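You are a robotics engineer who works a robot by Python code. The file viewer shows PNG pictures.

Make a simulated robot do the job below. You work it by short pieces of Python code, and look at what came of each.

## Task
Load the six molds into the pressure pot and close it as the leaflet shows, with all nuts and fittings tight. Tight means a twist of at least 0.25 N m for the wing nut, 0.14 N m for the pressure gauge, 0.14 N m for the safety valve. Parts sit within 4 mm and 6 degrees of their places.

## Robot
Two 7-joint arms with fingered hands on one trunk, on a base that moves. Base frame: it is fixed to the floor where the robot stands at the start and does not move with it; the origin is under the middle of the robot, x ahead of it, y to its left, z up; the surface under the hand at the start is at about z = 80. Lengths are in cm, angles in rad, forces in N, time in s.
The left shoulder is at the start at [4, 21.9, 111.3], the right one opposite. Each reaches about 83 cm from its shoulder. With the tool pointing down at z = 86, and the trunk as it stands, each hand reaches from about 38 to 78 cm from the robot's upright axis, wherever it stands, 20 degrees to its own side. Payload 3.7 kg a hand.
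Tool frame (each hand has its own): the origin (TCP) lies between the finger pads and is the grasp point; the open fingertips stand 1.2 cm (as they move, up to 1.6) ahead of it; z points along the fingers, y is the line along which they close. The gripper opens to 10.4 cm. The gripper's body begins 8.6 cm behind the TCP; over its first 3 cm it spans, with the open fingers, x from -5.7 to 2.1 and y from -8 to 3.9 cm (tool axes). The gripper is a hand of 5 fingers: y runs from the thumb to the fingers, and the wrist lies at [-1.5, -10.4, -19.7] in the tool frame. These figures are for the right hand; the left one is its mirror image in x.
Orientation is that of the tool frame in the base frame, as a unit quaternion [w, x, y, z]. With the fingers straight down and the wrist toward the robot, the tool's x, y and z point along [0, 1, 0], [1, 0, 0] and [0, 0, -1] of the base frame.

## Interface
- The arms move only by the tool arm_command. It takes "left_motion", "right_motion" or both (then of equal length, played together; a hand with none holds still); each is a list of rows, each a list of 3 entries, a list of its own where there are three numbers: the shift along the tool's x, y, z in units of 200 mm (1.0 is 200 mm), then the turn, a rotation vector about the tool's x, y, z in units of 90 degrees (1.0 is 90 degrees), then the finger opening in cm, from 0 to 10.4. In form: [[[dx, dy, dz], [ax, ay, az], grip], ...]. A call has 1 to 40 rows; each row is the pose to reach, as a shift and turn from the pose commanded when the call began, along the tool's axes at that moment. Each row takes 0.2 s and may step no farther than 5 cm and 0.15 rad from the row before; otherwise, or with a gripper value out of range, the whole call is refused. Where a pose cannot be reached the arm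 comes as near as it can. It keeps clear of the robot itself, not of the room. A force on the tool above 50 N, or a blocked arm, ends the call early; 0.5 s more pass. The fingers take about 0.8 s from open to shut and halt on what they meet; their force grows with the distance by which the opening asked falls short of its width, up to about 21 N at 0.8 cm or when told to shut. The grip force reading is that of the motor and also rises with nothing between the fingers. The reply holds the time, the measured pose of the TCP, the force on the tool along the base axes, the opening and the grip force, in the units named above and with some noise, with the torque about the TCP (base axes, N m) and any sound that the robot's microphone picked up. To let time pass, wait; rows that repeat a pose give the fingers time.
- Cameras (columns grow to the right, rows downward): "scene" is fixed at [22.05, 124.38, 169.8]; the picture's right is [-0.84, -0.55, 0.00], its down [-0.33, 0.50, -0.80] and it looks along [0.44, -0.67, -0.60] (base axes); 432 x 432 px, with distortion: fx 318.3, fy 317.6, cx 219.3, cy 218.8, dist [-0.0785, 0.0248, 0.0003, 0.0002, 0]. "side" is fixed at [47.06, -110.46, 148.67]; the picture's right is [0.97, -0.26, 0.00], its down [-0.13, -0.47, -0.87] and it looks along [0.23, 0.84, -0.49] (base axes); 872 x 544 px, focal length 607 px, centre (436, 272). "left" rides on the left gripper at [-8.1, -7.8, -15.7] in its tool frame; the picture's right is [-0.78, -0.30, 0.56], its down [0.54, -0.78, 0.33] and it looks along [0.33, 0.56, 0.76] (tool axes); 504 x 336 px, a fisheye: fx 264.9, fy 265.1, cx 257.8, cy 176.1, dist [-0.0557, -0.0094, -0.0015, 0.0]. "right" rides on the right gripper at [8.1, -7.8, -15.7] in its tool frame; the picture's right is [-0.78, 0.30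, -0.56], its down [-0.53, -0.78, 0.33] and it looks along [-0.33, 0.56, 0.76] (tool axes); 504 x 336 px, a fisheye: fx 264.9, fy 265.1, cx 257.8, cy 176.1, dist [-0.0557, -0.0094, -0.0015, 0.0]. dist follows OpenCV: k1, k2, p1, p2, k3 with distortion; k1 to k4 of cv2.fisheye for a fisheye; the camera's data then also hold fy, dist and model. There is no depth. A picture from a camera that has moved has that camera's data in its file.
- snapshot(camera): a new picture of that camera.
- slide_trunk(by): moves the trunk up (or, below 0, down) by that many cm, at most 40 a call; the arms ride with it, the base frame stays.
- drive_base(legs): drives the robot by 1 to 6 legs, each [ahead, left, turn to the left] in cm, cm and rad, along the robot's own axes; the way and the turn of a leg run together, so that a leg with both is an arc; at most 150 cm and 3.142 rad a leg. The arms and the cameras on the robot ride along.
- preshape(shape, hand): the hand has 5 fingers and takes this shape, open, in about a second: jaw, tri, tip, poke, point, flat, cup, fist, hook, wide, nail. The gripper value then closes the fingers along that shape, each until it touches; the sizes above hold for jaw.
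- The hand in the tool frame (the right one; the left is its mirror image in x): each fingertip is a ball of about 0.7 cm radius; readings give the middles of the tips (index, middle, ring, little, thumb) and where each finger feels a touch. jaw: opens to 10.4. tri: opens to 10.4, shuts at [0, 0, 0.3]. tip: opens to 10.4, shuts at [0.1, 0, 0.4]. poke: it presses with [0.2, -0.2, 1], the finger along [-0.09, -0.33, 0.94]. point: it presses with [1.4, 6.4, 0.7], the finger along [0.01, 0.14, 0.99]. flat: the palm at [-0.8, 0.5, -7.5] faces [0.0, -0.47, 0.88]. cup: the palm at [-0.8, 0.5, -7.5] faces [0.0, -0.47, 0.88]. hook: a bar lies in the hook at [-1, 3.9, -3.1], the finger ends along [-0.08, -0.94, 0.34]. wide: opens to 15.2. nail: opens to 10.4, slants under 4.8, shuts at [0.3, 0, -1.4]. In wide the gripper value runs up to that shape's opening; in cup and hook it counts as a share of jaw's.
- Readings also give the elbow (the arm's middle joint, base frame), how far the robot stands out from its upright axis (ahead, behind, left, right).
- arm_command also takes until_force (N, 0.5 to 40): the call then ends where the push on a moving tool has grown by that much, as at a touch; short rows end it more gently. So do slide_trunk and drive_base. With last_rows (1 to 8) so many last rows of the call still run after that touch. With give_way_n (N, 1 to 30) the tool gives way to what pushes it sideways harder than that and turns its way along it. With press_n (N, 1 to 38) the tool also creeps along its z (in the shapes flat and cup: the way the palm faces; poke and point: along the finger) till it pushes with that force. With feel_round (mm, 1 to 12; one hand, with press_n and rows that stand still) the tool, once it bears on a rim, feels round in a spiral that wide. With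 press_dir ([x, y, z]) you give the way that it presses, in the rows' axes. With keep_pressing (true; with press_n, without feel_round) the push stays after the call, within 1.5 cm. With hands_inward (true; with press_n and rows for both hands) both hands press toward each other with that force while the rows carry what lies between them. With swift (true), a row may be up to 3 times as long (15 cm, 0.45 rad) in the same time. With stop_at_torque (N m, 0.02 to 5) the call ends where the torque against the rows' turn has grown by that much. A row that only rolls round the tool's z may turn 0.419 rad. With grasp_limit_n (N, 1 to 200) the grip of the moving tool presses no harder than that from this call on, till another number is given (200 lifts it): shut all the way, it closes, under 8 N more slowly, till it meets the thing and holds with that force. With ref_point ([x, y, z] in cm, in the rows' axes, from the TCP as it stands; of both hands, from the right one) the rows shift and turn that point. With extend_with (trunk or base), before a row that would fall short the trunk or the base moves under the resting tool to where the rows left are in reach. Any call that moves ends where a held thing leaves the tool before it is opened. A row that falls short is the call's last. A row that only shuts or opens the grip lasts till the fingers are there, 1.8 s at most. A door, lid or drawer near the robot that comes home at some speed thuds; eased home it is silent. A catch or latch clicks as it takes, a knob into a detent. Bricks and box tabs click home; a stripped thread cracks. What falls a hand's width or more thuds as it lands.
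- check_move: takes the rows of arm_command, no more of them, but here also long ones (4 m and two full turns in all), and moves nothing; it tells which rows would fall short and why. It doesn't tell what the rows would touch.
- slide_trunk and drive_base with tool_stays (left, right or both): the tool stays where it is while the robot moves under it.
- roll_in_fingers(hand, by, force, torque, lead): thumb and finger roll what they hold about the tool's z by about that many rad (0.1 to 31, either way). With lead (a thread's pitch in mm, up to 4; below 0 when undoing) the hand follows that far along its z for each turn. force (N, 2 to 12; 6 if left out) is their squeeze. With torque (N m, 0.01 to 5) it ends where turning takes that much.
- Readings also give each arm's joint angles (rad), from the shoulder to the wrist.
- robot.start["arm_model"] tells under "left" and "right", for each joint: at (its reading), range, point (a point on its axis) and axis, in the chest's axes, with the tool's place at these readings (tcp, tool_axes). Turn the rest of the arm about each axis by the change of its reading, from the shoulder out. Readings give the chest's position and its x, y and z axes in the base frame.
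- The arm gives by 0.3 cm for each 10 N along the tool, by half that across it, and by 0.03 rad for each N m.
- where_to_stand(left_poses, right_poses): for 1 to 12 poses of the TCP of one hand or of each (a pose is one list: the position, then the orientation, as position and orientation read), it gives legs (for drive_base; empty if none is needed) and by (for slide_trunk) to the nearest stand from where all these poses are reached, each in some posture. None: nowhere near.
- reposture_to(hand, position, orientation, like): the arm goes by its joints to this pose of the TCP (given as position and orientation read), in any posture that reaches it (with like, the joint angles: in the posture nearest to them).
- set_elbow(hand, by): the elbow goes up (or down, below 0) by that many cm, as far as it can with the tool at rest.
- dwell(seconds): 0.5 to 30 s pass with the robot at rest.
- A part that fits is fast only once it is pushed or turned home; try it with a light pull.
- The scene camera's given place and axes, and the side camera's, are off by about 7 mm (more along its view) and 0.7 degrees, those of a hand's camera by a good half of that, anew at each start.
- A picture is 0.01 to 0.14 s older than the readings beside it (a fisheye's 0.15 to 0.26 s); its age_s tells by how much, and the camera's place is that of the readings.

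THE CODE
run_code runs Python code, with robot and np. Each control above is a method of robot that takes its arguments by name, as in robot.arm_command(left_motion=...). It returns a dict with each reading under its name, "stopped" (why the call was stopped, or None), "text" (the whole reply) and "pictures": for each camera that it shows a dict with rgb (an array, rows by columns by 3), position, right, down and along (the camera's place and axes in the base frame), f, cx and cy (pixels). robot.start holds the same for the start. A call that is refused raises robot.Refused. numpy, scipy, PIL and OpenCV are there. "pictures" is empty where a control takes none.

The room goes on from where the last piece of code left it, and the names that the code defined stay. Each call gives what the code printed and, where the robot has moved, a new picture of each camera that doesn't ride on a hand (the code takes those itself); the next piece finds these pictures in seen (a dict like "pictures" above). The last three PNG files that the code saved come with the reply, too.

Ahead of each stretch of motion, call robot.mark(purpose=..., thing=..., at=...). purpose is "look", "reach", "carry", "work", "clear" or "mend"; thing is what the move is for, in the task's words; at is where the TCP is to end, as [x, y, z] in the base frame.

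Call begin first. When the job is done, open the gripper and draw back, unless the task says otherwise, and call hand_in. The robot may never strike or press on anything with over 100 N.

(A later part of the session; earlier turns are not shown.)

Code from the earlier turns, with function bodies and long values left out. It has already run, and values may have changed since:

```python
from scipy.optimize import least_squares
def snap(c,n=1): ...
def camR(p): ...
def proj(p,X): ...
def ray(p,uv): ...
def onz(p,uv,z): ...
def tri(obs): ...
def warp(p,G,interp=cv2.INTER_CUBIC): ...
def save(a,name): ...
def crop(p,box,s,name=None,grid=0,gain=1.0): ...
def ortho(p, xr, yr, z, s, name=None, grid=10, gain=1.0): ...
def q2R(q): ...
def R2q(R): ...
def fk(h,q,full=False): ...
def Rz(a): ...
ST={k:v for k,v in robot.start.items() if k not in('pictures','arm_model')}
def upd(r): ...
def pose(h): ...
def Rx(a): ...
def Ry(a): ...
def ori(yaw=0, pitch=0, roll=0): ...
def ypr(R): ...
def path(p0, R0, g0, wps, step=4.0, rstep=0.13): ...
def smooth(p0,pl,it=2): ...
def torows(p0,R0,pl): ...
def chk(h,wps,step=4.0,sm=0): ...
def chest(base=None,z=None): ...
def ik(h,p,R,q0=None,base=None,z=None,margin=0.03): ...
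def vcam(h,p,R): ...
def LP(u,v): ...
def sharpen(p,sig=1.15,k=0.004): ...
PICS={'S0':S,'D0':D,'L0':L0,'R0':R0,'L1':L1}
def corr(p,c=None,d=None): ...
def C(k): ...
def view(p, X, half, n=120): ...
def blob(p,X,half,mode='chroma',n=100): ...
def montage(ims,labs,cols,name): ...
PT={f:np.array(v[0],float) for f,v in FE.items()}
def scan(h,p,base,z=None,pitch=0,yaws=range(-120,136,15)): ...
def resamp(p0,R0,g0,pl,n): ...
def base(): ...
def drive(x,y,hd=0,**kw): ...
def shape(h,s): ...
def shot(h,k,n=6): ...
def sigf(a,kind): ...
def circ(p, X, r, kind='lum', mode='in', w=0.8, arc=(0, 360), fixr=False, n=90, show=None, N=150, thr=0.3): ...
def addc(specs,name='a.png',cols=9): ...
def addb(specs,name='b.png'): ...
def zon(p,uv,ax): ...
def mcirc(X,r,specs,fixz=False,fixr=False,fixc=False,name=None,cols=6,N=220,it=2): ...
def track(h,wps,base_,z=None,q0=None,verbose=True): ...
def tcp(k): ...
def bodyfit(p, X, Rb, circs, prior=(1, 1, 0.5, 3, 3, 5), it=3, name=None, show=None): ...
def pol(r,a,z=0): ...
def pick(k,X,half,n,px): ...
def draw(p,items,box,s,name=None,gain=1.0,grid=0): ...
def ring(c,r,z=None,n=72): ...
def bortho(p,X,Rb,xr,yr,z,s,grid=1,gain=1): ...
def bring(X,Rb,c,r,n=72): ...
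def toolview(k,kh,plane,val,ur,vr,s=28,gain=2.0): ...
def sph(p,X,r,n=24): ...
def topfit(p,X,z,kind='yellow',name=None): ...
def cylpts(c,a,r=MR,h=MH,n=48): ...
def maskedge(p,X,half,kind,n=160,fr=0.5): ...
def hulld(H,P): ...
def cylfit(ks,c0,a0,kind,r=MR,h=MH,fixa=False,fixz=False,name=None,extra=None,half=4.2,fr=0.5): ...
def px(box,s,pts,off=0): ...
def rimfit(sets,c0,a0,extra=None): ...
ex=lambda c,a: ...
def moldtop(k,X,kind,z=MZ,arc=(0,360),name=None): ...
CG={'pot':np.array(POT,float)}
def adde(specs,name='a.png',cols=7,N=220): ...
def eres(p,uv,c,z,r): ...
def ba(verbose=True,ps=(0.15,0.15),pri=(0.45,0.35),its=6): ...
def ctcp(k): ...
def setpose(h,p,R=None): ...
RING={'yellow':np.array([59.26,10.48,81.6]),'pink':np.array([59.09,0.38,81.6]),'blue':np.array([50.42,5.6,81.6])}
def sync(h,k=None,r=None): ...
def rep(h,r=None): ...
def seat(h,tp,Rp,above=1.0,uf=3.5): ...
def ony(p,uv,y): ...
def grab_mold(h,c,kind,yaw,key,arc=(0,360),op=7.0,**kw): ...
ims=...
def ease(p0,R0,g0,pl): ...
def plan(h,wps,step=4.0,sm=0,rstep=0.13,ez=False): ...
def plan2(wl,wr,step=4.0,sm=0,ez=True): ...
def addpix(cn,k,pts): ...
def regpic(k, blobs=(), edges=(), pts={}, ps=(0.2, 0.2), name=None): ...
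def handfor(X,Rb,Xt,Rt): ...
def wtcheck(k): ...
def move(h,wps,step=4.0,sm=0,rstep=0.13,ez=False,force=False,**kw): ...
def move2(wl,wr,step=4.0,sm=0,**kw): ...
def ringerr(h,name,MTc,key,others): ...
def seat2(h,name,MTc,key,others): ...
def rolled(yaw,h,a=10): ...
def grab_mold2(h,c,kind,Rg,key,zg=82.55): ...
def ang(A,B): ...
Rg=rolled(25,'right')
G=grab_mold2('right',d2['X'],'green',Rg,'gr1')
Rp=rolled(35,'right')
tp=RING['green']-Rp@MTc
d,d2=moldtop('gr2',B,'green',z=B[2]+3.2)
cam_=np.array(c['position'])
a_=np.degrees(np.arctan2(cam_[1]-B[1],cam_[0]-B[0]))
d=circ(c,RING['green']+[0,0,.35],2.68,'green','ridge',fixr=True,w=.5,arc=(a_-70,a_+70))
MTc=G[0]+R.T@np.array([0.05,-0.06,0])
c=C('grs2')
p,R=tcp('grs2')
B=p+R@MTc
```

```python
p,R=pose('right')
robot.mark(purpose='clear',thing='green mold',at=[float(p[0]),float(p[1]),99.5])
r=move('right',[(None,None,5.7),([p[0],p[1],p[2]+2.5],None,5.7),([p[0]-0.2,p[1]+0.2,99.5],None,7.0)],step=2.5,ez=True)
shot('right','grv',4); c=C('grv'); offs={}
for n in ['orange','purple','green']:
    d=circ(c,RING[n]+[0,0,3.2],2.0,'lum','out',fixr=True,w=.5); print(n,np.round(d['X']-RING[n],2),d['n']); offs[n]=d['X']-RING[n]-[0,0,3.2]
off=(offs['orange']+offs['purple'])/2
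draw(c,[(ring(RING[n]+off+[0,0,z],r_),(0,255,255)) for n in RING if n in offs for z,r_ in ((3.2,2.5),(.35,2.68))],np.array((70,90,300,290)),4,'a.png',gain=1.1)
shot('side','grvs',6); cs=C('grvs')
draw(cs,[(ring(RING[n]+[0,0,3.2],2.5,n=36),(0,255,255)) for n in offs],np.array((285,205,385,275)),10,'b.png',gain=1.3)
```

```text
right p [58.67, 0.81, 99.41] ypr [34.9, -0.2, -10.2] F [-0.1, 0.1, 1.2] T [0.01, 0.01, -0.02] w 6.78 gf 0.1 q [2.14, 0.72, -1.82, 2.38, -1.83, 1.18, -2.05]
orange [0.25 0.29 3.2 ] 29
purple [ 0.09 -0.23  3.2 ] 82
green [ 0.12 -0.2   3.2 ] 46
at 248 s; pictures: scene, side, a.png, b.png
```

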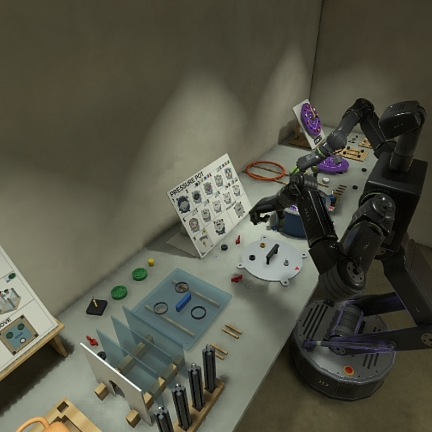

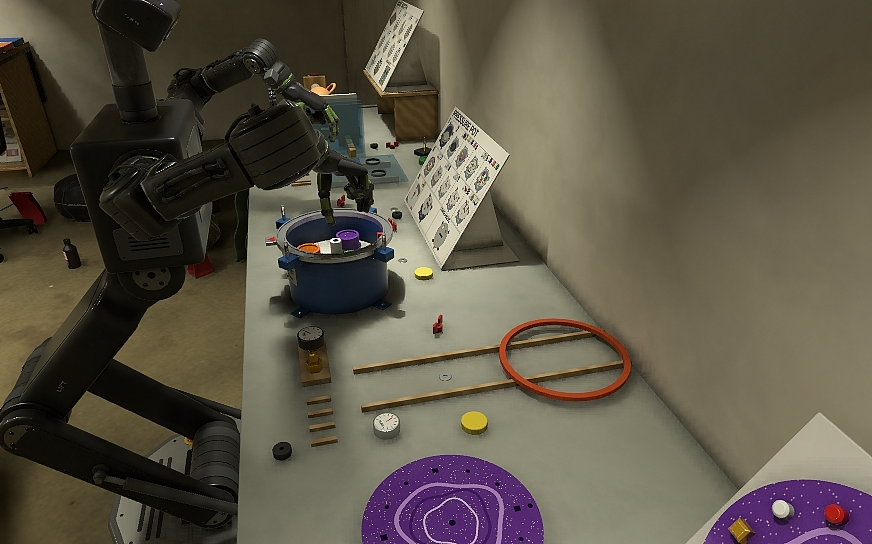

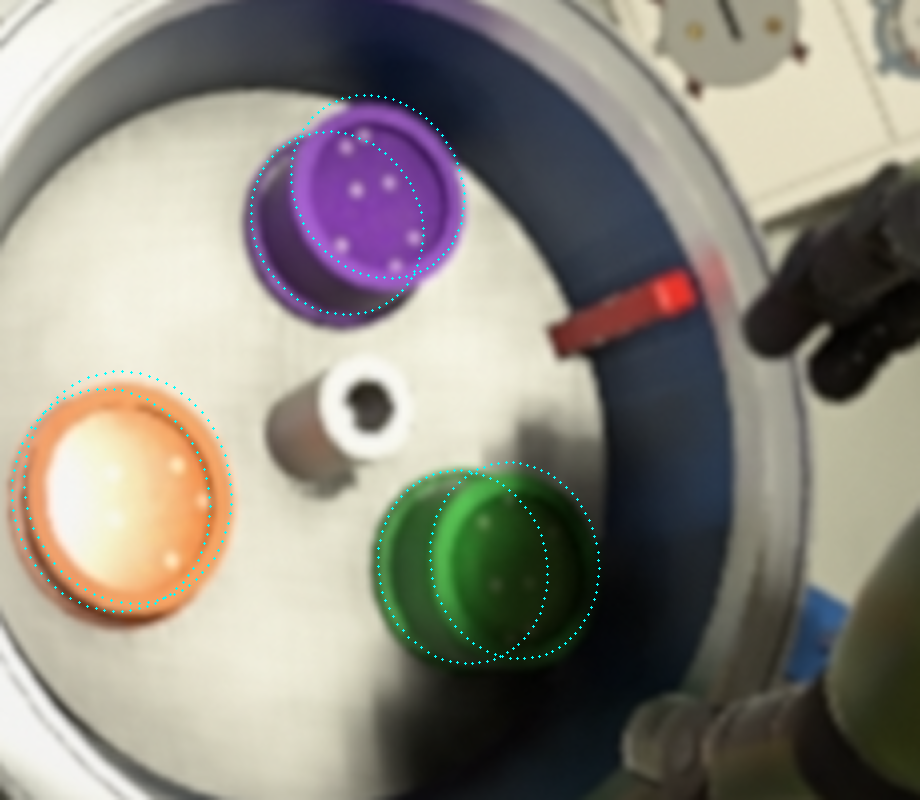

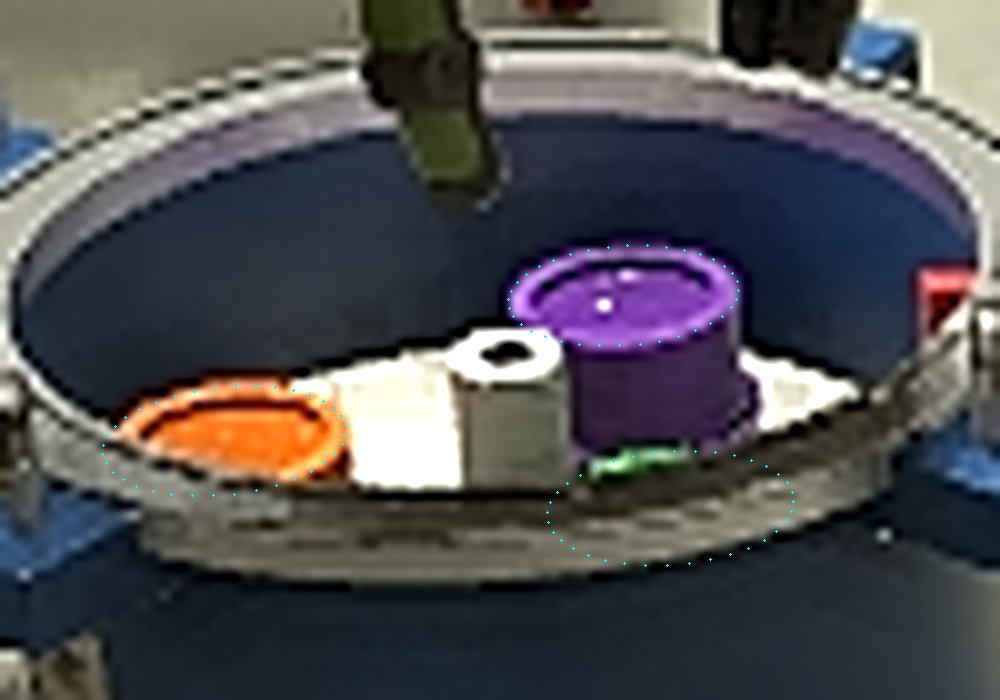

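```python
cs=C('grvs')
crop(cs,(480,300,650,420),6,'a.png',gain=1.2)
shot('scene','gk_sc',8)
crop(PICS['gk_sc'],(235,150,300,195),14,'b.png',gain=1.4)
for k,p_ in PICS.items():
    if p_['name'] in('left','right'):
        uv=proj(p_,np.array([[81.5,-30,82],[92.5,-30,82]]))
        if np.isfinite(uv).all() and (uv[0]>[20,10]).all() and (uv[0]<[484,326]).all(): print(k,p_['name'],np.round(uv).tolist(),np.round(p_['position']))
```

```text
L0 left [[428.0, 27.0], [402.0, 10.0]] [ 37.  11. 131.]
R0 right [[247.0, 150.0], [259.0, 124.0]] [ 37. -12. 136.]
R1 right [[276.0, 204.0], [293.0, 159.0]] [ 58. -11. 117.]
L3 left [[446.0, 100.0], [411.0, 66.0]] [ 60.  -8. 124.]
R7 right [[180.0, 47.0], [148.0, 22.0]] [ 64.  12. 120.]
R8 right [[195.0, 27.0], [162.0, 2.0]] [ 63.  14. 115.]
R9 right [[203.0, 11.0], [169.0, -14.0]] [ 63.  14. 110.]
R12 right [[272.0, 75.0], [251.0, 41.0]] [ 59.  18. 116.]
R22 right [[351.0, 112.0], [336.0, 75.0]] [ 57.  22. 109.]
R23 right [[371.0, 97.0], [353.0, 59.0]] [ 58.  21. 102.]
R24 right [[376.0, 94.0], [357.0, 56.0]] [ 58.  22. 100.]
R25 right [[320.0, 144.0], [313.0, 107.0]] [ 53.  14. 118.]
L7 left [[150.0, 144.0], [127.0, 166.0]] [ 41.  13. 110.]
L8 left [[210.0, 103.0], [181.0, 120.0]] [ 45.  15. 118.]
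R29 right [[192.0, 36.0], [160.0, 10.0]] [ 63.  14. 117.]
R30 right [[208.0, 35.0], [177.0, 9.0]] [ 62.  16. 113.]
R31 right [[208.0, 35.0], [176.0, 9.0]] [ 62.  16. 113.]
R32 right [[196.0, 30.0], [164.0, 5.0]] [ 63.  15. 113.]
R33 right [[200.0, 25.0], [167.0, -0.0]] [ 62.  15. 111.]
R34 right [[190.0, 19.0], [156.0, -5.0]] [ 63.  15. 111.]
R35 right [[191.0, 13.0], [156.0, -11.0]] [ 63.  15. 109.]
R36 right [[193.0, 45.0], [166.0, 16.0]] [ 58.   8. 118.]
R37 right [[23.0, 16.0], [38.0, -16.0]] [ 47. -38. 105.]
gr0 right [[348.0, 229.0], [365.0, 193.0]] [ 51.  -9. 101.]
gr1a right [[375.0, 229.0], [387.0, 192.0]] [50. -8. 97.]
gr1b right [[374.0, 228.0], [386.0, 191.0]] [50. -8. 97.]
gr2 right [[349.0, 313.0], [368.0, 281.0]] [ 46.   5. 107.]
gr2b right [[349.0, 313.0], [368.0, 281.0]] [ 46.   5. 107.]
grs0 right [[349.0, 313.0], [368.0, 281.0]] [ 46.   5. 107.]
grs1 right [[359.0, 313.0], [376.0, 281.0]] [ 46.   5. 105.]
grs2 right [[362.0, 314.0], [379.0, 281.0]] [ 46.   5. 104.]
grv right [[322.0, 311.0], [343.0, 282.0]] [ 46.   5. 113.]
at 248 s; pictures: a.png, b.png
```

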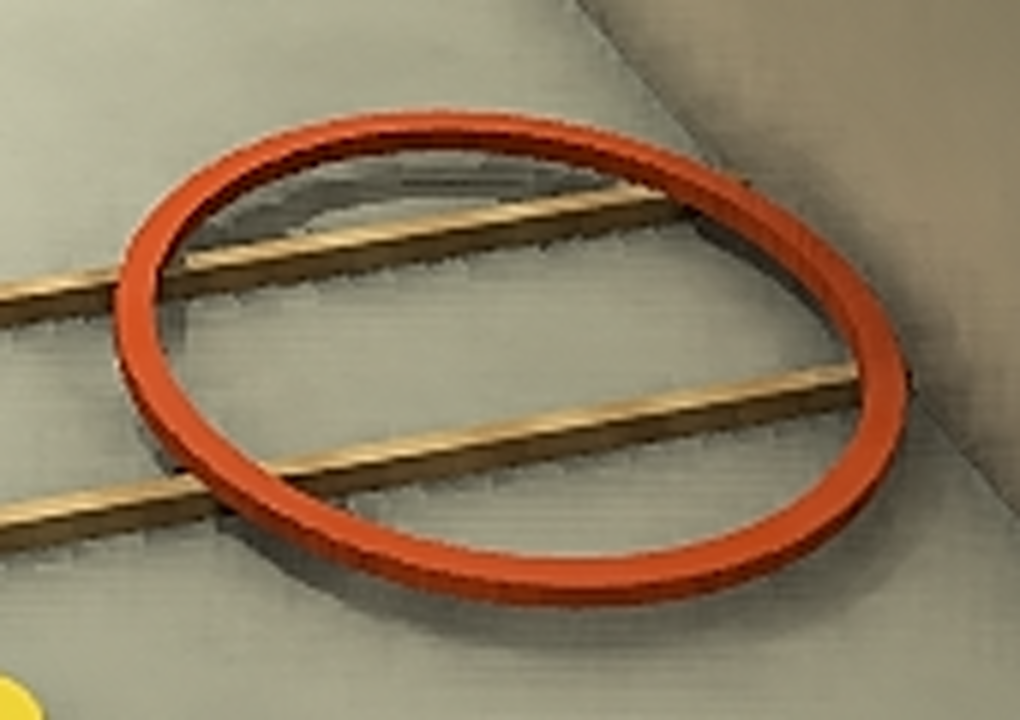

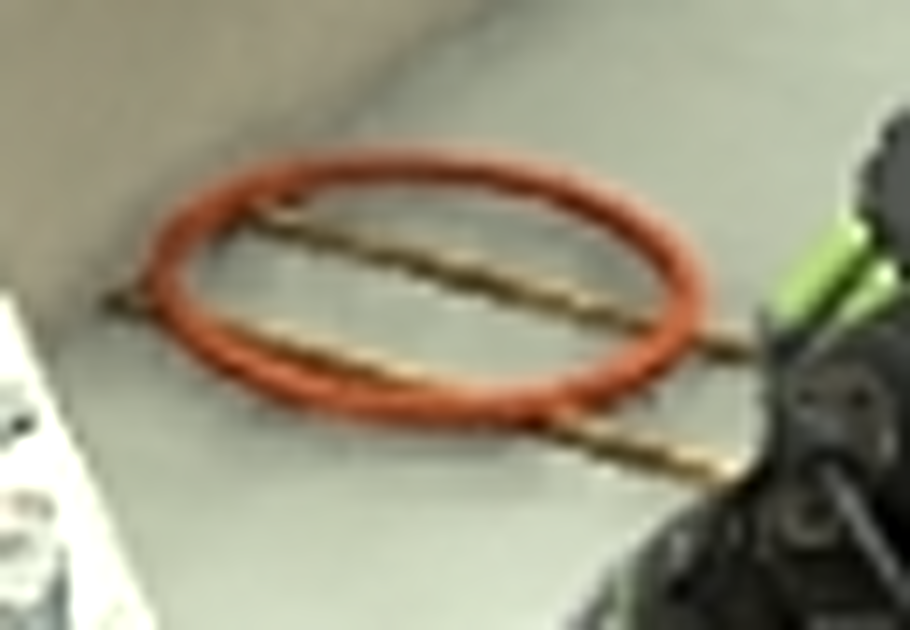

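```python
def gfit(keys,v0,arcs=None,it=3,fix=None):
    v=np.array(v0,float)  # x,y,ztop,h,ro,ri
    for _ in range(it):
        obs=[]
        for k in keys:
            c=C(k); cp=np.array(c['position']); a=np.degrees(np.arctan2(cp[1]-v[1],cp[0]-v[0]))
            for top_,outer,a0 in [(1,1,a+180),(0,1,a),(1,0,a),(0,0,a+180)]:
                z=v[2]-(0 if top_ else v[3]); r=v[4] if outer else v[5]
                d=circ(c,[v[0],v[1],z],r,'red','in' if outer else 'out',w=0.6 if _ else 0.9,arc=(a0-75,a0+75),n=150,thr=.25)
                if d is None: continue
                E=np.c_[d['E'],np.full(len(d['E']),z)]; obs.append((k,np.array(c['position']),ray(c,proj(c,E)),top_,outer))
        def f(v,split=False):
            o=[]
            for k,cp,dd,top_,outer in obs:
                z=v[2]-(0 if top_ else v[3]); r=v[4] if outer else v[5]
                o.append(np.linalg.norm(cp[:2]+dd[:,:2]*((z-cp[2])/dd[:,2:])-v[:2],axis=1)-r)
            return o if split else np.concatenate(o)
        v=least_squares(f,v,loss='cauchy',f_scale=0.08).x
    print(np.round(v,2),[(o[0],o[3],o[4],len(e),round(float(np.median(e)),2),round(float(np.median(abs(e))),2)) for o,e in zip(obs,f(v,True))]); return v
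v=gfit(['grvs','R1','R0','R25'],[92.3,-30,81.9,0.9,11.5,10.4])
v2=gfit(['grvs'],v)
ims=[ortho(C(k),(70,108),(-46,-12),v[2],14,grid=5,gain=1.2) for k in ['grvs','R1']]
save(np.concatenate(ims,1),'a.png')
```

```text
[ 91.77 -31.6   81.98   0.93  11.44  10.48] [('grvs', 1, 1, 62, -0.03, 0.06), ('grvs', 0, 1, 62, 0.01, 0.04), ('grvs', 1, 0, 62, -0.03, 0.04), ('grvs', 0, 0, 62, -0.0, 0.14), ('R1', 1, 1, 17, 0.02, 0.09), ('R1', 0, 1, 54, 0.02, 0.06), ('R1', 1, 0, 53, 0.08, 0.09), ('R1', 0, 0, 20, -0.01, 0.13), ('R0', 1, 1, 52, 0.05, 0.12), ('R0', 0, 1, 50, -0.09, 0.11), ('R0', 1, 0, 50, -0.01, 0.07), ('R0', 0, 0, 49, 0.03, 0.13), ('R25', 1, 1, 52, 0.05, 0.15), ('R25', 0, 1, 37, -0.11, 0.11), ('R25', 1, 0, 37, 0.01, 0.08), ('R25', 0, 0, 47, 0.0, 0.15)]
Traceback (most recent call last):
  File "code116", line 21, in <module>
    v2=gfit(['grvs'],v)
  File "code116", line 18, in gfit
    v=least_squares(f,v,loss='cauchy',f_scale=0.08).x
      ~~~~~~~~~~~~~^^^^^^^^^^^^^^^^^^^^^^^^^^^^^^^^
  File "code116", line 17, in f
    return o if split else np.concatenate(o)
                           ~~~~~~~~~~~~~~^^^
ValueError: need at least one array to concatenate
at 248 s; pictures: none, as the robot has not moved
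```

```python
GK=v.copy()
ims=[ortho(C(k),(64,108),(-46,-12),v[2]-1.0,14,grid=5,gain=1.2) for k in ['grvs','R1']]
save(np.concatenate(ims,1),'a.png')
crop(PICS['gr0'],(0,0,320,150),3,'b.png',gain=1.0)
crop(PICS['gr1b'],(0,0,330,170),3,'c.png',gain=1.0)
print({k:np.round(v_,2) for k,v_ in CG.items()})
print({k:np.round(v_,2).tolist() for k,v_ in PT.items()})
```

```text
{'pot': array([56.23,  5.51])}
{'yd1': [75.31, 5.89, 80.45], 'yd2': [71.34, -42.36, 80.53], 'green': [62.13, -15.0, 81.81], 'orange': [45.08, -49.23, 81.58], 'blue': [49.73, 57.8, 81.69], 'purple': [44.4, 71.77, 81.57], 'yellow': [75.59, 54.3, 81.55], 'cap': [95.59, 61.85, 81.3], 'rP': [84.76, -3.79, 80.7], 'rO': [89.65, -12.56, 80.74], 'rG': [94.82, -3.94, 80.74], 'w1': [72.28, 14.26, 80.0], 'w2': [70.09, -29.63, 80.03], 'knob': [76.16, 38.55, 80.5], 'knob2': [42.0, -40.0, 80.7], 'pB': [63.08, 38.45, 81.1], 'pY': [62.94, 29.44, 81.39], 'tri': [45.75, 34.18, 80.68], 'nB': [73.0, 32.5, 80.8], 'nA': [73.8, -15.0, 80.8], 'nC': [61.6, 52.0, 80.8], 'rY': [86.11, -56.0, 80.84], 'TL': [95.34, 48.64, 106.32], 'TR': [94.69, 6.7, 106.37], 'BL': [80.33, 48.76, 80.41], 'BR': [79.94, 6.98, 80.36], 'rK': [96.25, -56.14, 80.73], 'rB': [91.04, -64.81, 80.81], 'wt': [89.77, -6.77, 80.31], 'bt': [91.13, -58.99, 80.23], 'h1': [64.92, 23.64, 80.75], 'h2': [46.37, 25.22, 80.77], 'h3': [46.63, 43.13, 80.55], 'h4': [65.9, 43.6, 81.3], 'pink': [97.69, 55.01, 81.51], 'sBL': [65.04, 15.64, 96.38], 'w3': [57.3, 52.0, 80.8], 'w4': [76.13, 44.32, 80.99], 'sBR': [64.8, -4.86, 96.4], 'sFL': [46.48, 14.6, 96.51], 'sFR': [46.2, -3.33, 96.53], 'rib': [65.75, 5.33, 91.92], 'tY': [59.14, 10.46, 82.02], 'tK': [59.09, 0.44, 81.91], 'tB': [50.48, 5.71, 81.97], 'pin': [56.18, 5.57, 89.65], 'pin2': [56.21, 5.67, 89.62], 'mB': [50.44, 5.72, 84.77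], 'mK': [58.98, 0.68, 84.59], 'pin3': [56.21, 5.68, 89.62]}
at 248 s; pictures: a.png, b.png, c.png
```

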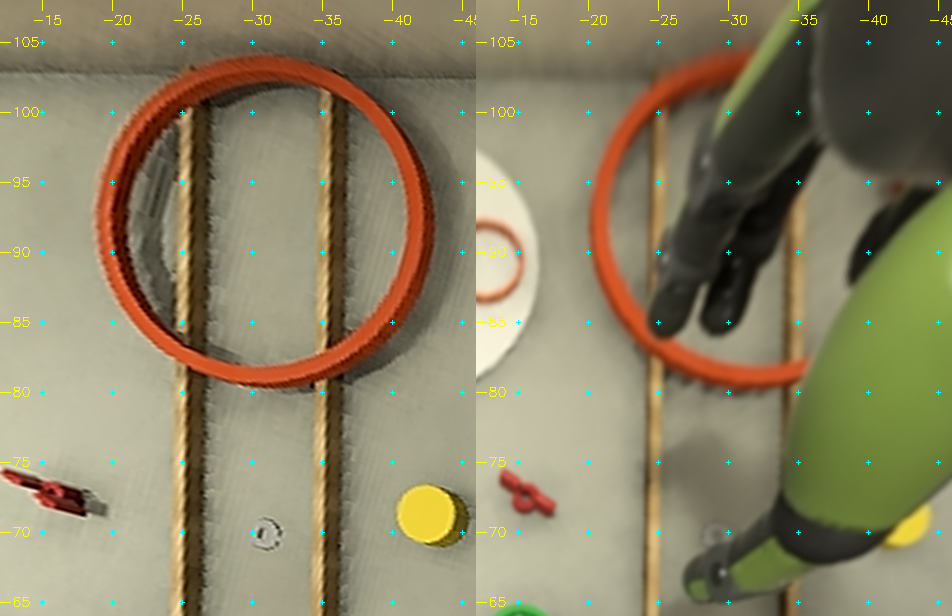

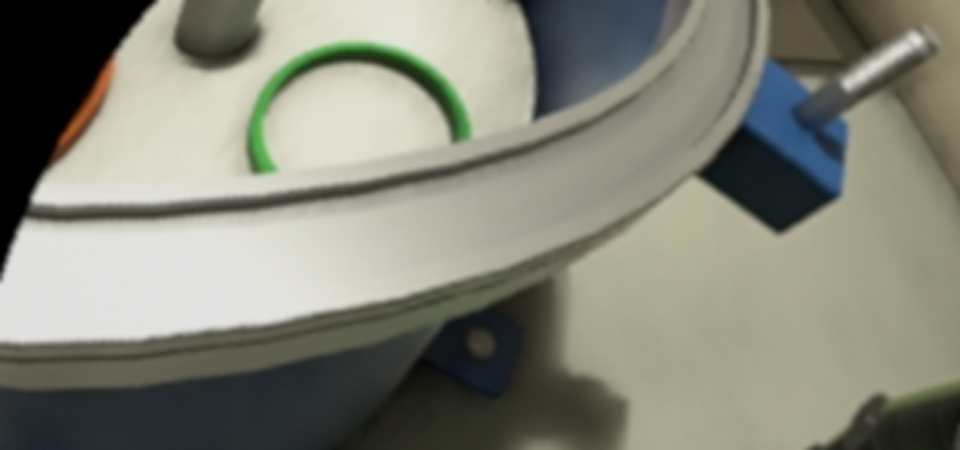

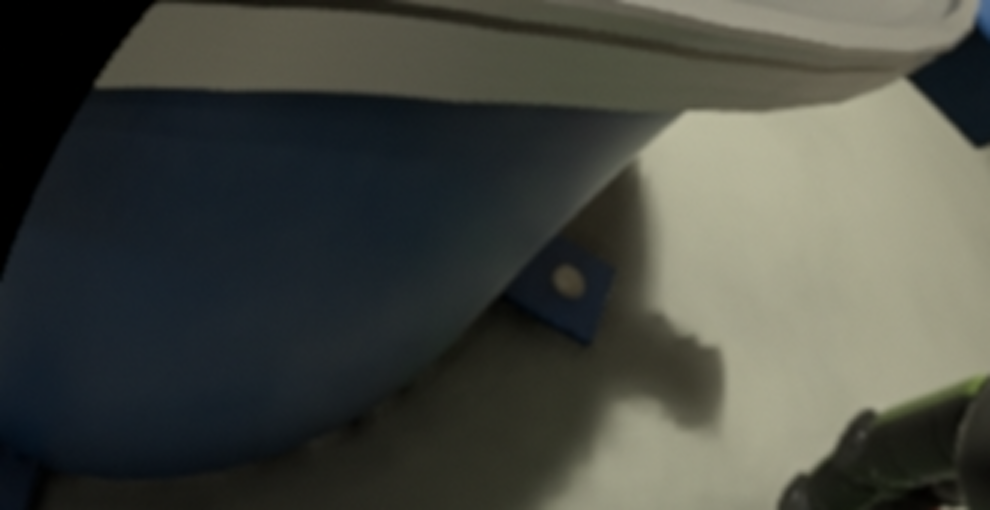

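```python
b_=base(); print(b_, robot.start['arm_model']['right']['range'])
p,R=pose('right'); pc=np.array([56.23,5.51])
def gpose(c,psi,z): return np.r_[np.array(c[:2])-10.97*np.array([np.cos(np.radians(psi)),np.sin(np.radians(psi))]),z]
res=track('right',[(p,R),([66,-12,102],ori(10)),(gpose(GK,-10,90),ori(-10)),(gpose(GK,-10,82),ori(-10))],b_)
q0=res[-1][0]
for psi in (-100,-90,-75,-60,-20,0):
    print(psi); track('right',[(gpose(GK,-10,82),ori(-10)),([66,-14,103],ori((psi-10)/2)),(gpose(pc,psi,102),ori(psi)),(gpose(pc,psi,94.3),ori(psi))],b_,q0=q0)
```

```text
[ 2.154e+01  9.390e+00 -1.000e-02] [[-1.15192, 2.96706], [-0.40143, 2.56563], [-2.56563, 2.56563], [0.03491, 2.51327], [-2.86234, 2.86234], [-2.00713, 2.00713], [-3.00197, 3.00197]]
   r [58.7, 0.8, 99.4] [35.0, -0.0, -10.0] err 0.0 [2.14, 0.73, -1.82, 2.38, -1.84, 1.17, -2.06] el [47.0, -32.0, 124.0]
   r [66, -12, 102] [10.0, -0.0, 0.0] err 0.0 [2.16, 1.08, -1.87, 2.15, -1.73, 1.21, -2.19] el [40.0, -40.0, 120.0]
   r [81.0, -29.7, 90.0] [-10.0, -0.0, 0.0] err 0.0 [1.83, 1.02, -2.01, 1.46, -1.85, 0.86, -2.37] el [43.0, -39.0, 115.0]
   r [81.0, -29.7, 82.0] [-10.0, -0.0, 0.0] err 0.0 [1.67, 0.98, -2.04, 1.41, -1.97, 0.7, -2.26] el [44.0, -38.0, 112.0]
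-100
   r [81.0, -29.7, 82.0] [-10.0, -0.0, 0.0] err 0.0 [1.67, 0.98, -2.04, 1.41, -1.97, 0.7, -2.26] el [44.0, -38.0, 112.0]
   r [66, -14, 103] [-55.0, -0.0, 0.0] err 0.0 [2.13, 0.75, -1.84, 2.02, -1.71, 1.86, -1.05] el [46.0, -33.0, 124.0]
   r [58.1, 16.3, 102.0] [-100.0, -0.0, 0.0] err 0.0 [2.18, -0.32, -1.93, 1.2, -0.86, 1.98, -0.08] el [50.0, -1.0, 127.0]
   r [58.1, 16.3, 94.3] [-100.0, -0.0, 0.0] err 0.0 [2.05, -0.35, -2.02, 1.27, -0.92, 1.83, -0.02] el [52.0, 0.0, 124.0]
-90
   r [81.0, -29.7, 82.0] [-10.0, -0.0, 0.0] err 0.0 [1.67, 0.98, -2.04, 1.41, -1.97, 0.7, -2.26] el [44.0, -38.0, 112.0]
   r [66, -14, 103] [-50.0, -0.0, 0.0] err 0.0 [2.14, 0.78, -1.84, 2.05, -1.73, 1.82, -1.13] el [46.0, -34.0, 123.0]
   r [56.2, 16.5, 102.0] [-90.0, -0.0, 0.0] err 0.0 [2.17, -0.29, -1.83, 1.34, -0.96, 1.98, -0.11] el [50.0, -2.0, 127.0]
   r [56.2, 16.5, 94.3] [-90.0, -0.0, 0.0] err 0.0 [2.04, -0.33, -1.93, 1.4, -1.03, 1.84, -0.04] el [52.0, -1.0, 124.0]
-75
   r [81.0, -29.7, 82.0] [-10.0, -0.0, 0.0] err 0.0 [1.67, 0.98, -2.04, 1.41, -1.97, 0.7, -2.26] el [44.0, -38.0, 112.0]
   r [66, -14, 103] [-42.0, -0.0, 0.0] err 0.0 [2.15, 0.83, -1.84, 2.08, -1.77, 1.76, -1.25] el [45.0, -35.0, 123.0]
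   r [53.4, 16.1, 102.0] [-75.0, -0.0, 0.0] err 0.0 [2.15, -0.24, -1.7, 1.55, -1.08, 1.98, -0.16] el [51.0, -3.0, 127.0]
   r [53.4, 16.1, 94.3] [-75.0, -0.0, 0.0] err 0.0 [2.02, -0.29, -1.82, 1.61, -1.17, 1.85, -0.08] el [52.0, -2.0, 124.0]
-60
   r [81.0, -29.7, 82.0] [-10.0, -0.0, 0.0] err 0.0 [1.67, 0.98, -2.04, 1.41, -1.97, 0.7, -2.26] el [44.0, -38.0, 112.0]
   r [66, -14, 103] [-35.0, -0.0, 0.0] err 0.0 [2.15, 0.88, -1.84, 2.11, -1.79, 1.68, -1.38] el [44.0, -36.0, 123.0]
   r [50.7, 15.0, 102.0] [-60.0, -0.0, 0.0] err 0.0 [2.21, -0.19, -1.66, 1.76, -1.13, 1.9, -0.26] el [50.0, -4.0, 129.0]
   r [50.7, 15.0, 94.3] [-60.0, -0.0, 0.0] err 0.0 [2.09, -0.26, -1.79, 1.82, -1.24, 1.77, -0.16] el [52.0, -3.0, 126.0]
-20
   r [81.0, -29.7, 82.0] [-10.0, -0.0, 0.0] err 0.0 [1.67, 0.98, -2.04, 1.41, -1.97, 0.7, -2.26] el [44.0, -38.0, 112.0]
   r [66, -14, 103] [-15.0, -0.0, 0.0] err 0.0 [2.17, 1.0, -1.84, 2.16, -1.81, 1.48, -1.74] el [41.0, -38.0, 121.0]
   r [45.9, 9.3, 102.0] [-20.0, -0.0, 0.0] err 0.0 [2.35, 0.06, -1.56, 2.32, -1.3, 1.64, -0.61] el [48.0, -13.0, 134.0]
   r [45.9, 9.3, 94.3] [-20.0, -0.0, 0.0] err 0.0 [2.24, -0.08, -1.74, 2.39, -1.5, 1.55, -0.4] el [50.0, -8.0, 130.0]
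0
   r [81.0, -29.7, 82.0] [-10.0, -0.0, 0.0] err 0.0 [1.67, 0.98, -2.04, 1.41, -1.97, 0.7, -2.26] el [44.0, -38.0, 112.0]
   r [66, -14, 103] [-5.0, -0.0, 0.0] err 0.0 [2.17, 1.06, -1.84, 2.16, -1.79, 1.38, -1.94] el [40.0, -39.0, 120.0]
   r [45.3, 5.5, 102.0] [-0.0, -0.0, 0.0] err 1.4 [2.23, 0.27, -1.45, 2.48, -1.43, 1.64, -0.93] el [50.0, -19.0, 130.0]
   r [45.3, 5.5, 94.3] [-0.0, -0.0, 0.0] err 3.5 [1.78, 0.11, -1.51, 2.48, -1.77, 1.93, -0.82] el [56.0, -14.0, 118.0]
at 248 s; pictures: none, as the robot has not moved
```

```python
gp=gpose(GK,-15,82.0)
robot.mark(purpose='reach',thing='gasket',at=[float(x) for x in gp])
r=move('right',[([60.5,-1.5,102.5],rolled(30,'right',8),6.5),([68,-13,101],ori(12),5.5),([78,-25,94],ori(-10),4.5),([gp[0],gp[1],86],ori(-15),4.5)],step=4.5,sm=2,ez=True)
shot('right','gk0',4); shot('side','gk0s',6)
v=gfit(['gk0','grvs'],GK); 
c=C('gk0')
draw(c,[(ring([v[0],v[1],v[2]],v[4],n=120),(0,255,255)),(ring([v[0],v[1],v[2]],v[5],n=120),(0,255,255))],np.array((80,20,420,300)),3,'a.png')
```

```text
right p [81.21, -28.63, 85.81] ypr [-15.0, -0.2, 0.2] F [0.6, -1.1, -0.3] T [0.02, 0.0, -0.01] w 4.54 gf 0.2 q [1.76, 0.97, -2.03, 1.48, -1.98, 0.84, -2.15]
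[ 91.81 -31.6   81.96   0.9   11.48  10.46] [('gk0', 1, 1, 37, 0.14, 0.14), ('gk0', 0, 1, 53, 0.0, 0.06), ('gk0', 1, 0, 53, -0.0, 0.03), ('gk0', 0, 0, 36, 0.06, 0.06), ('grvs', 1, 1, 62, -0.05, 0.07), ('grvs', 0, 1, 62, 0.01, 0.03), ('grvs', 1, 0, 62, 0.0, 0.02), ('grvs', 0, 0, 62, -0.03, 0.15)]
at 251 s; pictures: scene, side, a.png
```

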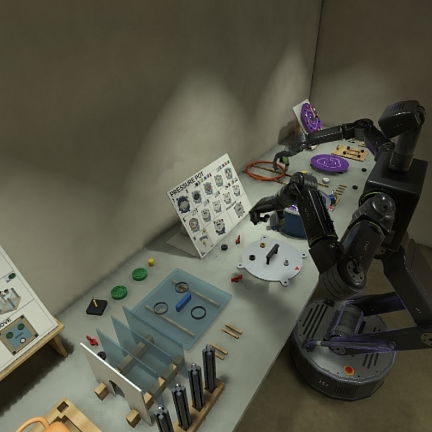

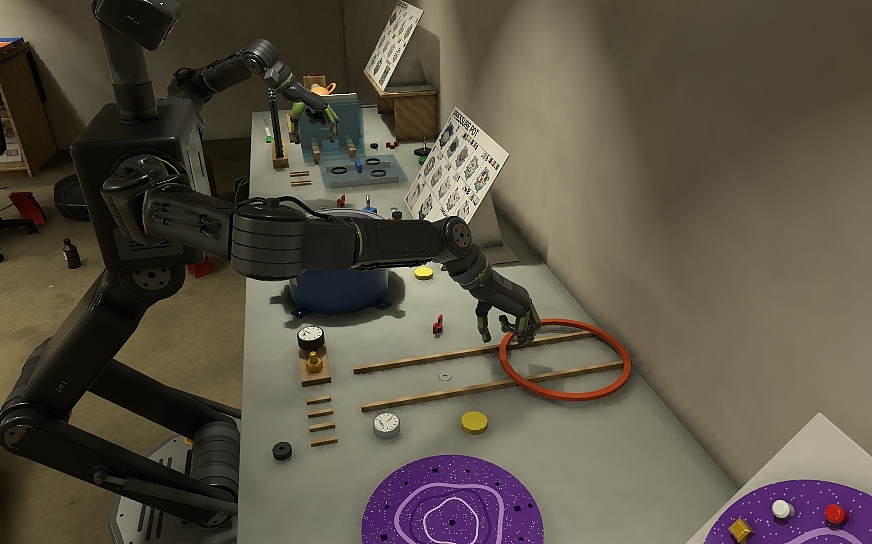

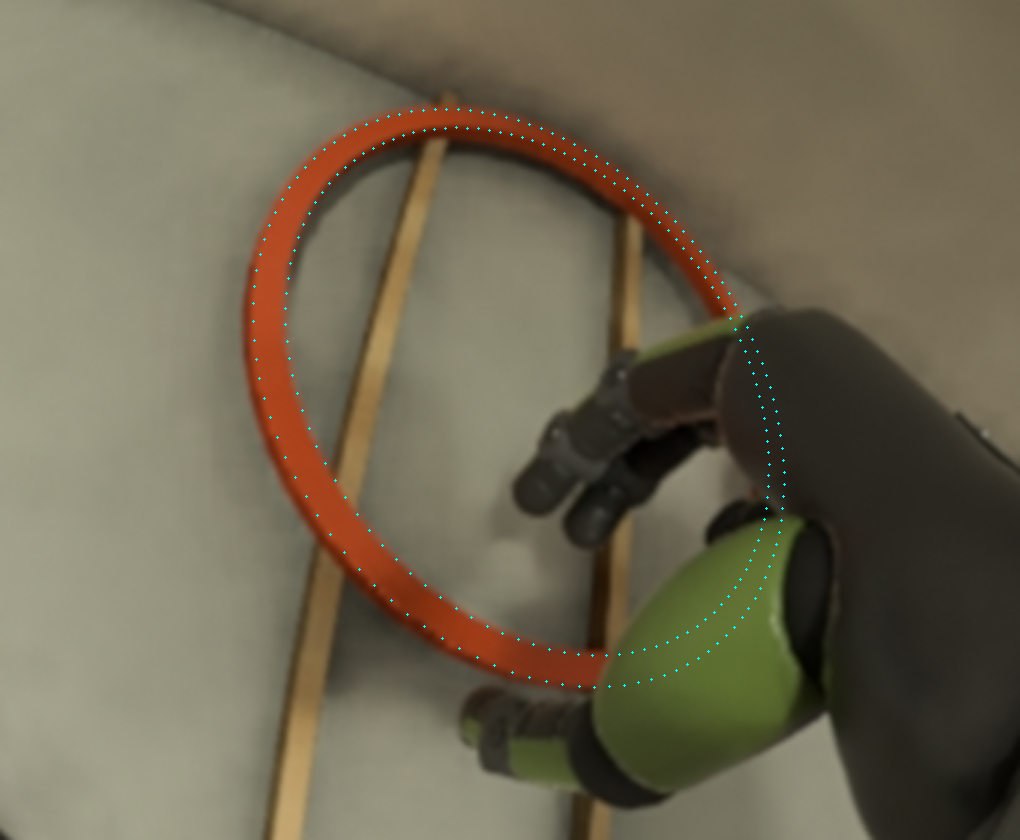

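```python
GK=v.copy(); gp=gpose(GK,-15,81.92)
r=move('right',[(gp,ori(-15),2.6)],step=1.2,ez=True)
shot('right','gk1',4); shot('side','gk1s',8)
print([k for k in ST if 'right' in k]); 
p,R=tcp('gk1'); tips=np.array(ST['right_fingertips']) if 'right_fingertips' in ST else None; print(tips)
```

```text
right p [81.2, -28.73, 82.15] ypr [-15.0, 0.0, -0.1] F [0.5, 0.3, 0.1] T [-0.01, -0.04, -0.05] w 2.83 gf 0.1 q [1.68, 0.95, -2.04, 1.45, -2.05, 0.78, -2.08]
['right_position', 'right_orientation', 'right_contact_force', 'right_wrist_torque', 'right_grip_width', 'right_gripper_force', 'right_shape', 'right_fingertips', 'right_joint angles', 'right_elbow', "right joints allow a turn about the tool's z of", 'right_mean force', 'right_touch', 'stopped in row 6 (right hand)', 'stopped in row 12 (right hand)', 'right hand out of reach, approached as far as the arm can', 'stopped in row 4 (right hand)', 'stopped in row 8 (right hand)', 'stopped in row 14 (right hand)', 'stopped in row 7 (right hand)']
[[ 0.94  1.9   0.39]
 [-0.88  2.13  0.46]
 [-2.49 -0.74 -5.58]
 [-3.57 -0.8  -6.18]
 [ 0.   -2.03  0.31]]
at 253 s; pictures: scene, side
```

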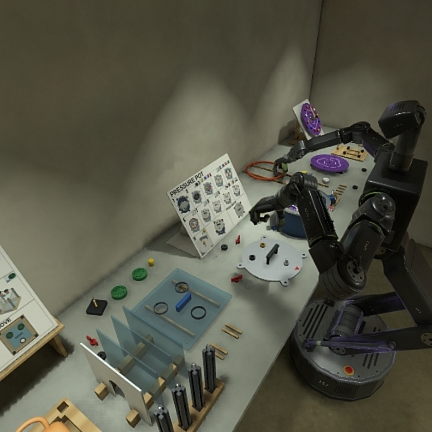

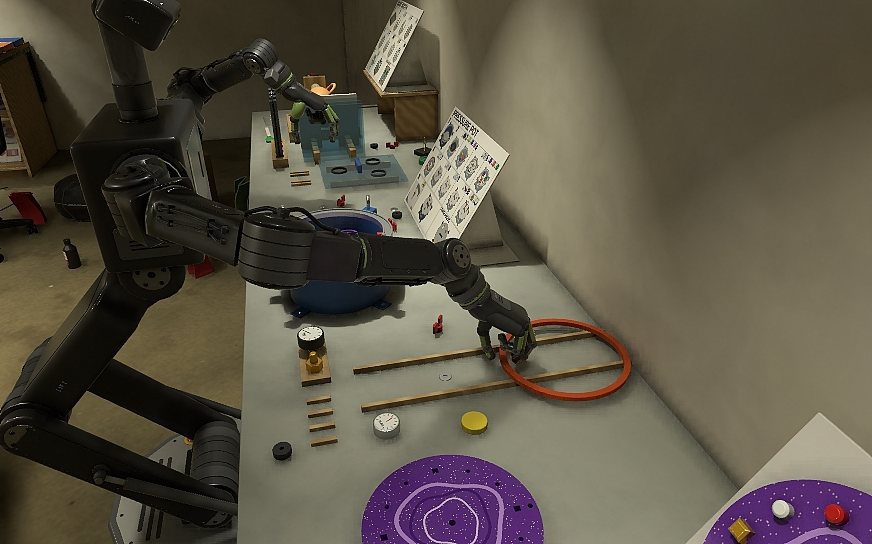

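```python
def tipsW(key,h):
    p,R=tcp(key); return p+np.array(PICS[key]['st'][h+'_fingertips'])@R.T
T_=tipsW('gk1','right'); print(np.round(T_,2))
cs=C('gk1s'); c=C('gk1')
draw(cs,[(sph(cs,T_[i],0.7,14),(0,255,255)) for i in (0,1,4)],np.array((470,320,550,380)),12,'a.png',gain=1.6)
draw(c,[(sph(c,T_[i],0.7,20),(0,255,255)) for i in (0,1,4)]+[(ring(GK[:3],GK[4],n=240),(255,255,0)),(ring(GK[:3],GK[5],n=240),(255,255,0))],np.array((200,150,330,280)),7,'b.png',gain=1.6)
```

```text
[[ 83.36 -28.33  81.78]
 [ 83.11 -30.15  81.71]
 [ 79.91 -30.95  87.75]
 [ 79.57 -31.97  88.35]
 [ 79.32 -28.21  81.85]]
at 253 s; pictures: a.png, b.png
```

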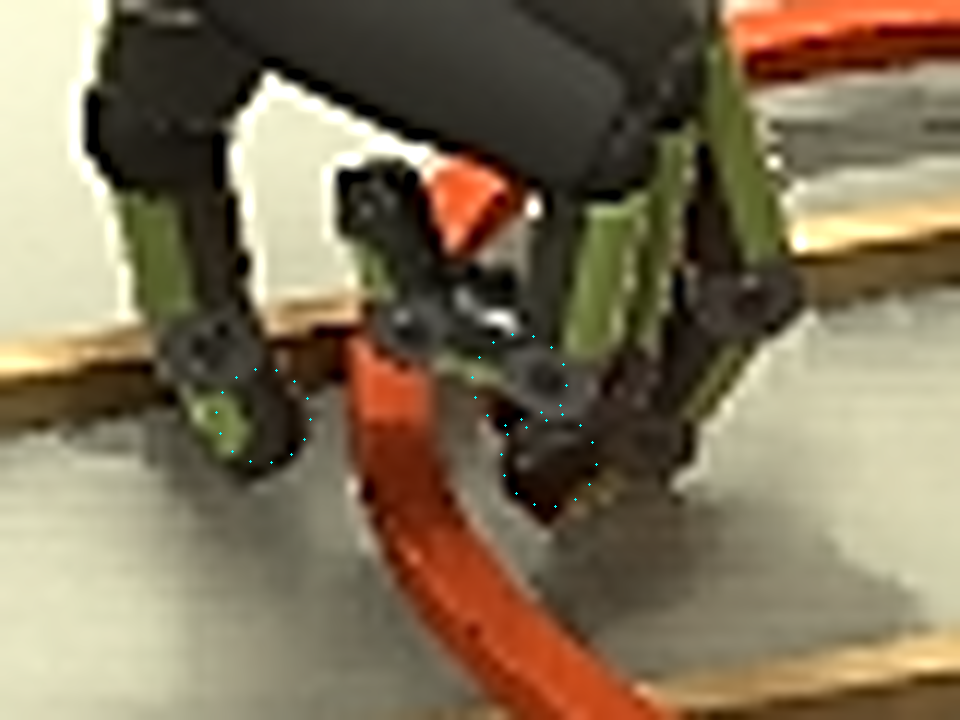

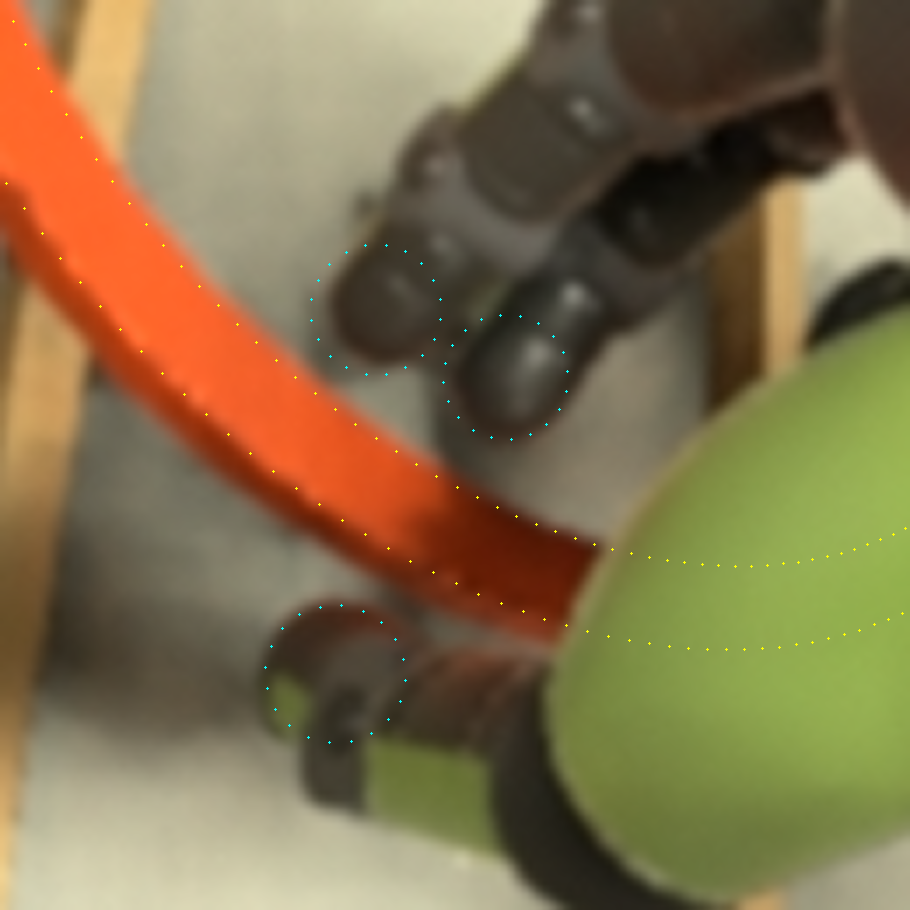

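```python
Rg=ori(-15,7); ctr=gpose(GK,-15,81.57)
tp=ctr-Rg@[0,0,0.37]
r=move('right',[(tp,Rg,2.0)],step=0.2,rstep=0.05,ez=True)
p,R=pose('right'); print('ball centre',p+R@[0,0,.37], ctr)
e=ctr-(p+R@[0,0,.37]); e[:2]=0
r=move('right',[(p+e*(abs(e[2])>0.1),None,1.6),(None,None,0.0)],grasp_limit_n=200)
shot('right','gk2',4); print(np.round(tipsW('gk2','right'),2))
v=gfit(['gk2','gk1s'],GK)
c=C('gk2'); T_=tipsW('gk2','right')
draw(c,[(sph(c,T_[i],0.7,20),(0,255,255)) for i in (0,1,4)]+[(ring(GK[:3],GK[4],n=240),(255,255,0)),(ring(GK[:3],GK[5],n=240),(255,255,0))],np.array((200,150,330,280)),7,'b.png',gain=1.6)
```

```text
right p [81.24, -28.74, 81.85] ypr [-14.7, 7.0, -0.3] F [0.2, -0.8, 0.0] T [-0.03, 0.01, 0.0] w 1.99 gf 0.1 q [1.64, 1.0, -2.03, 1.55, -2.32, 0.75, -1.88]
ball centre [ 81.2819589  -28.75835444  81.48253323] [ 81.21812676 -28.75973971  81.57      ]
right p [81.25, -28.73, 81.82] ypr [-14.7, 7.0, -0.3] F [-0.6, -0.4, 0.6] T [0.03, -0.01, 0.03] w 0.62 gf 21.1 q [1.64, 1.0, -2.03, 1.54, -2.32, 0.74, -1.88]
      {'right_mean force': [0.18, 0.01, -0.02], 'right_touch': [[0.89, 0.34, 0.28], [-1.1, 0.27, 0.3], None, None, [0.04, -0.82, 0.32]]}
[[ 82.19 -28.07  81.55]
 [ 81.62 -29.99  81.61]
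 [ 79.26 -30.63  87.83]
 [ 78.86 -31.73  88.47]
 [ 80.01 -28.36  81.55]]
[ 91.72 -31.66  82.03   0.88  11.5   10.46] [('gk2', 1, 1, 39, 0.11, 0.12), ('gk2', 0, 1, 40, 0.06, 0.06), ('gk2', 1, 0, 45, 0.02, 0.02), ('gk2', 0, 0, 38, 0.03, 0.06), ('gk1s', 1, 1, 51, -0.1, 0.1), ('gk1s', 0, 1, 62, -0.01, 0.03), ('gk1s', 1, 0, 62, -0.01, 0.03), ('gk1s', 0, 0, 49, -0.05, 0.14)]
at 256 s; pictures: scene, side, b.png
```

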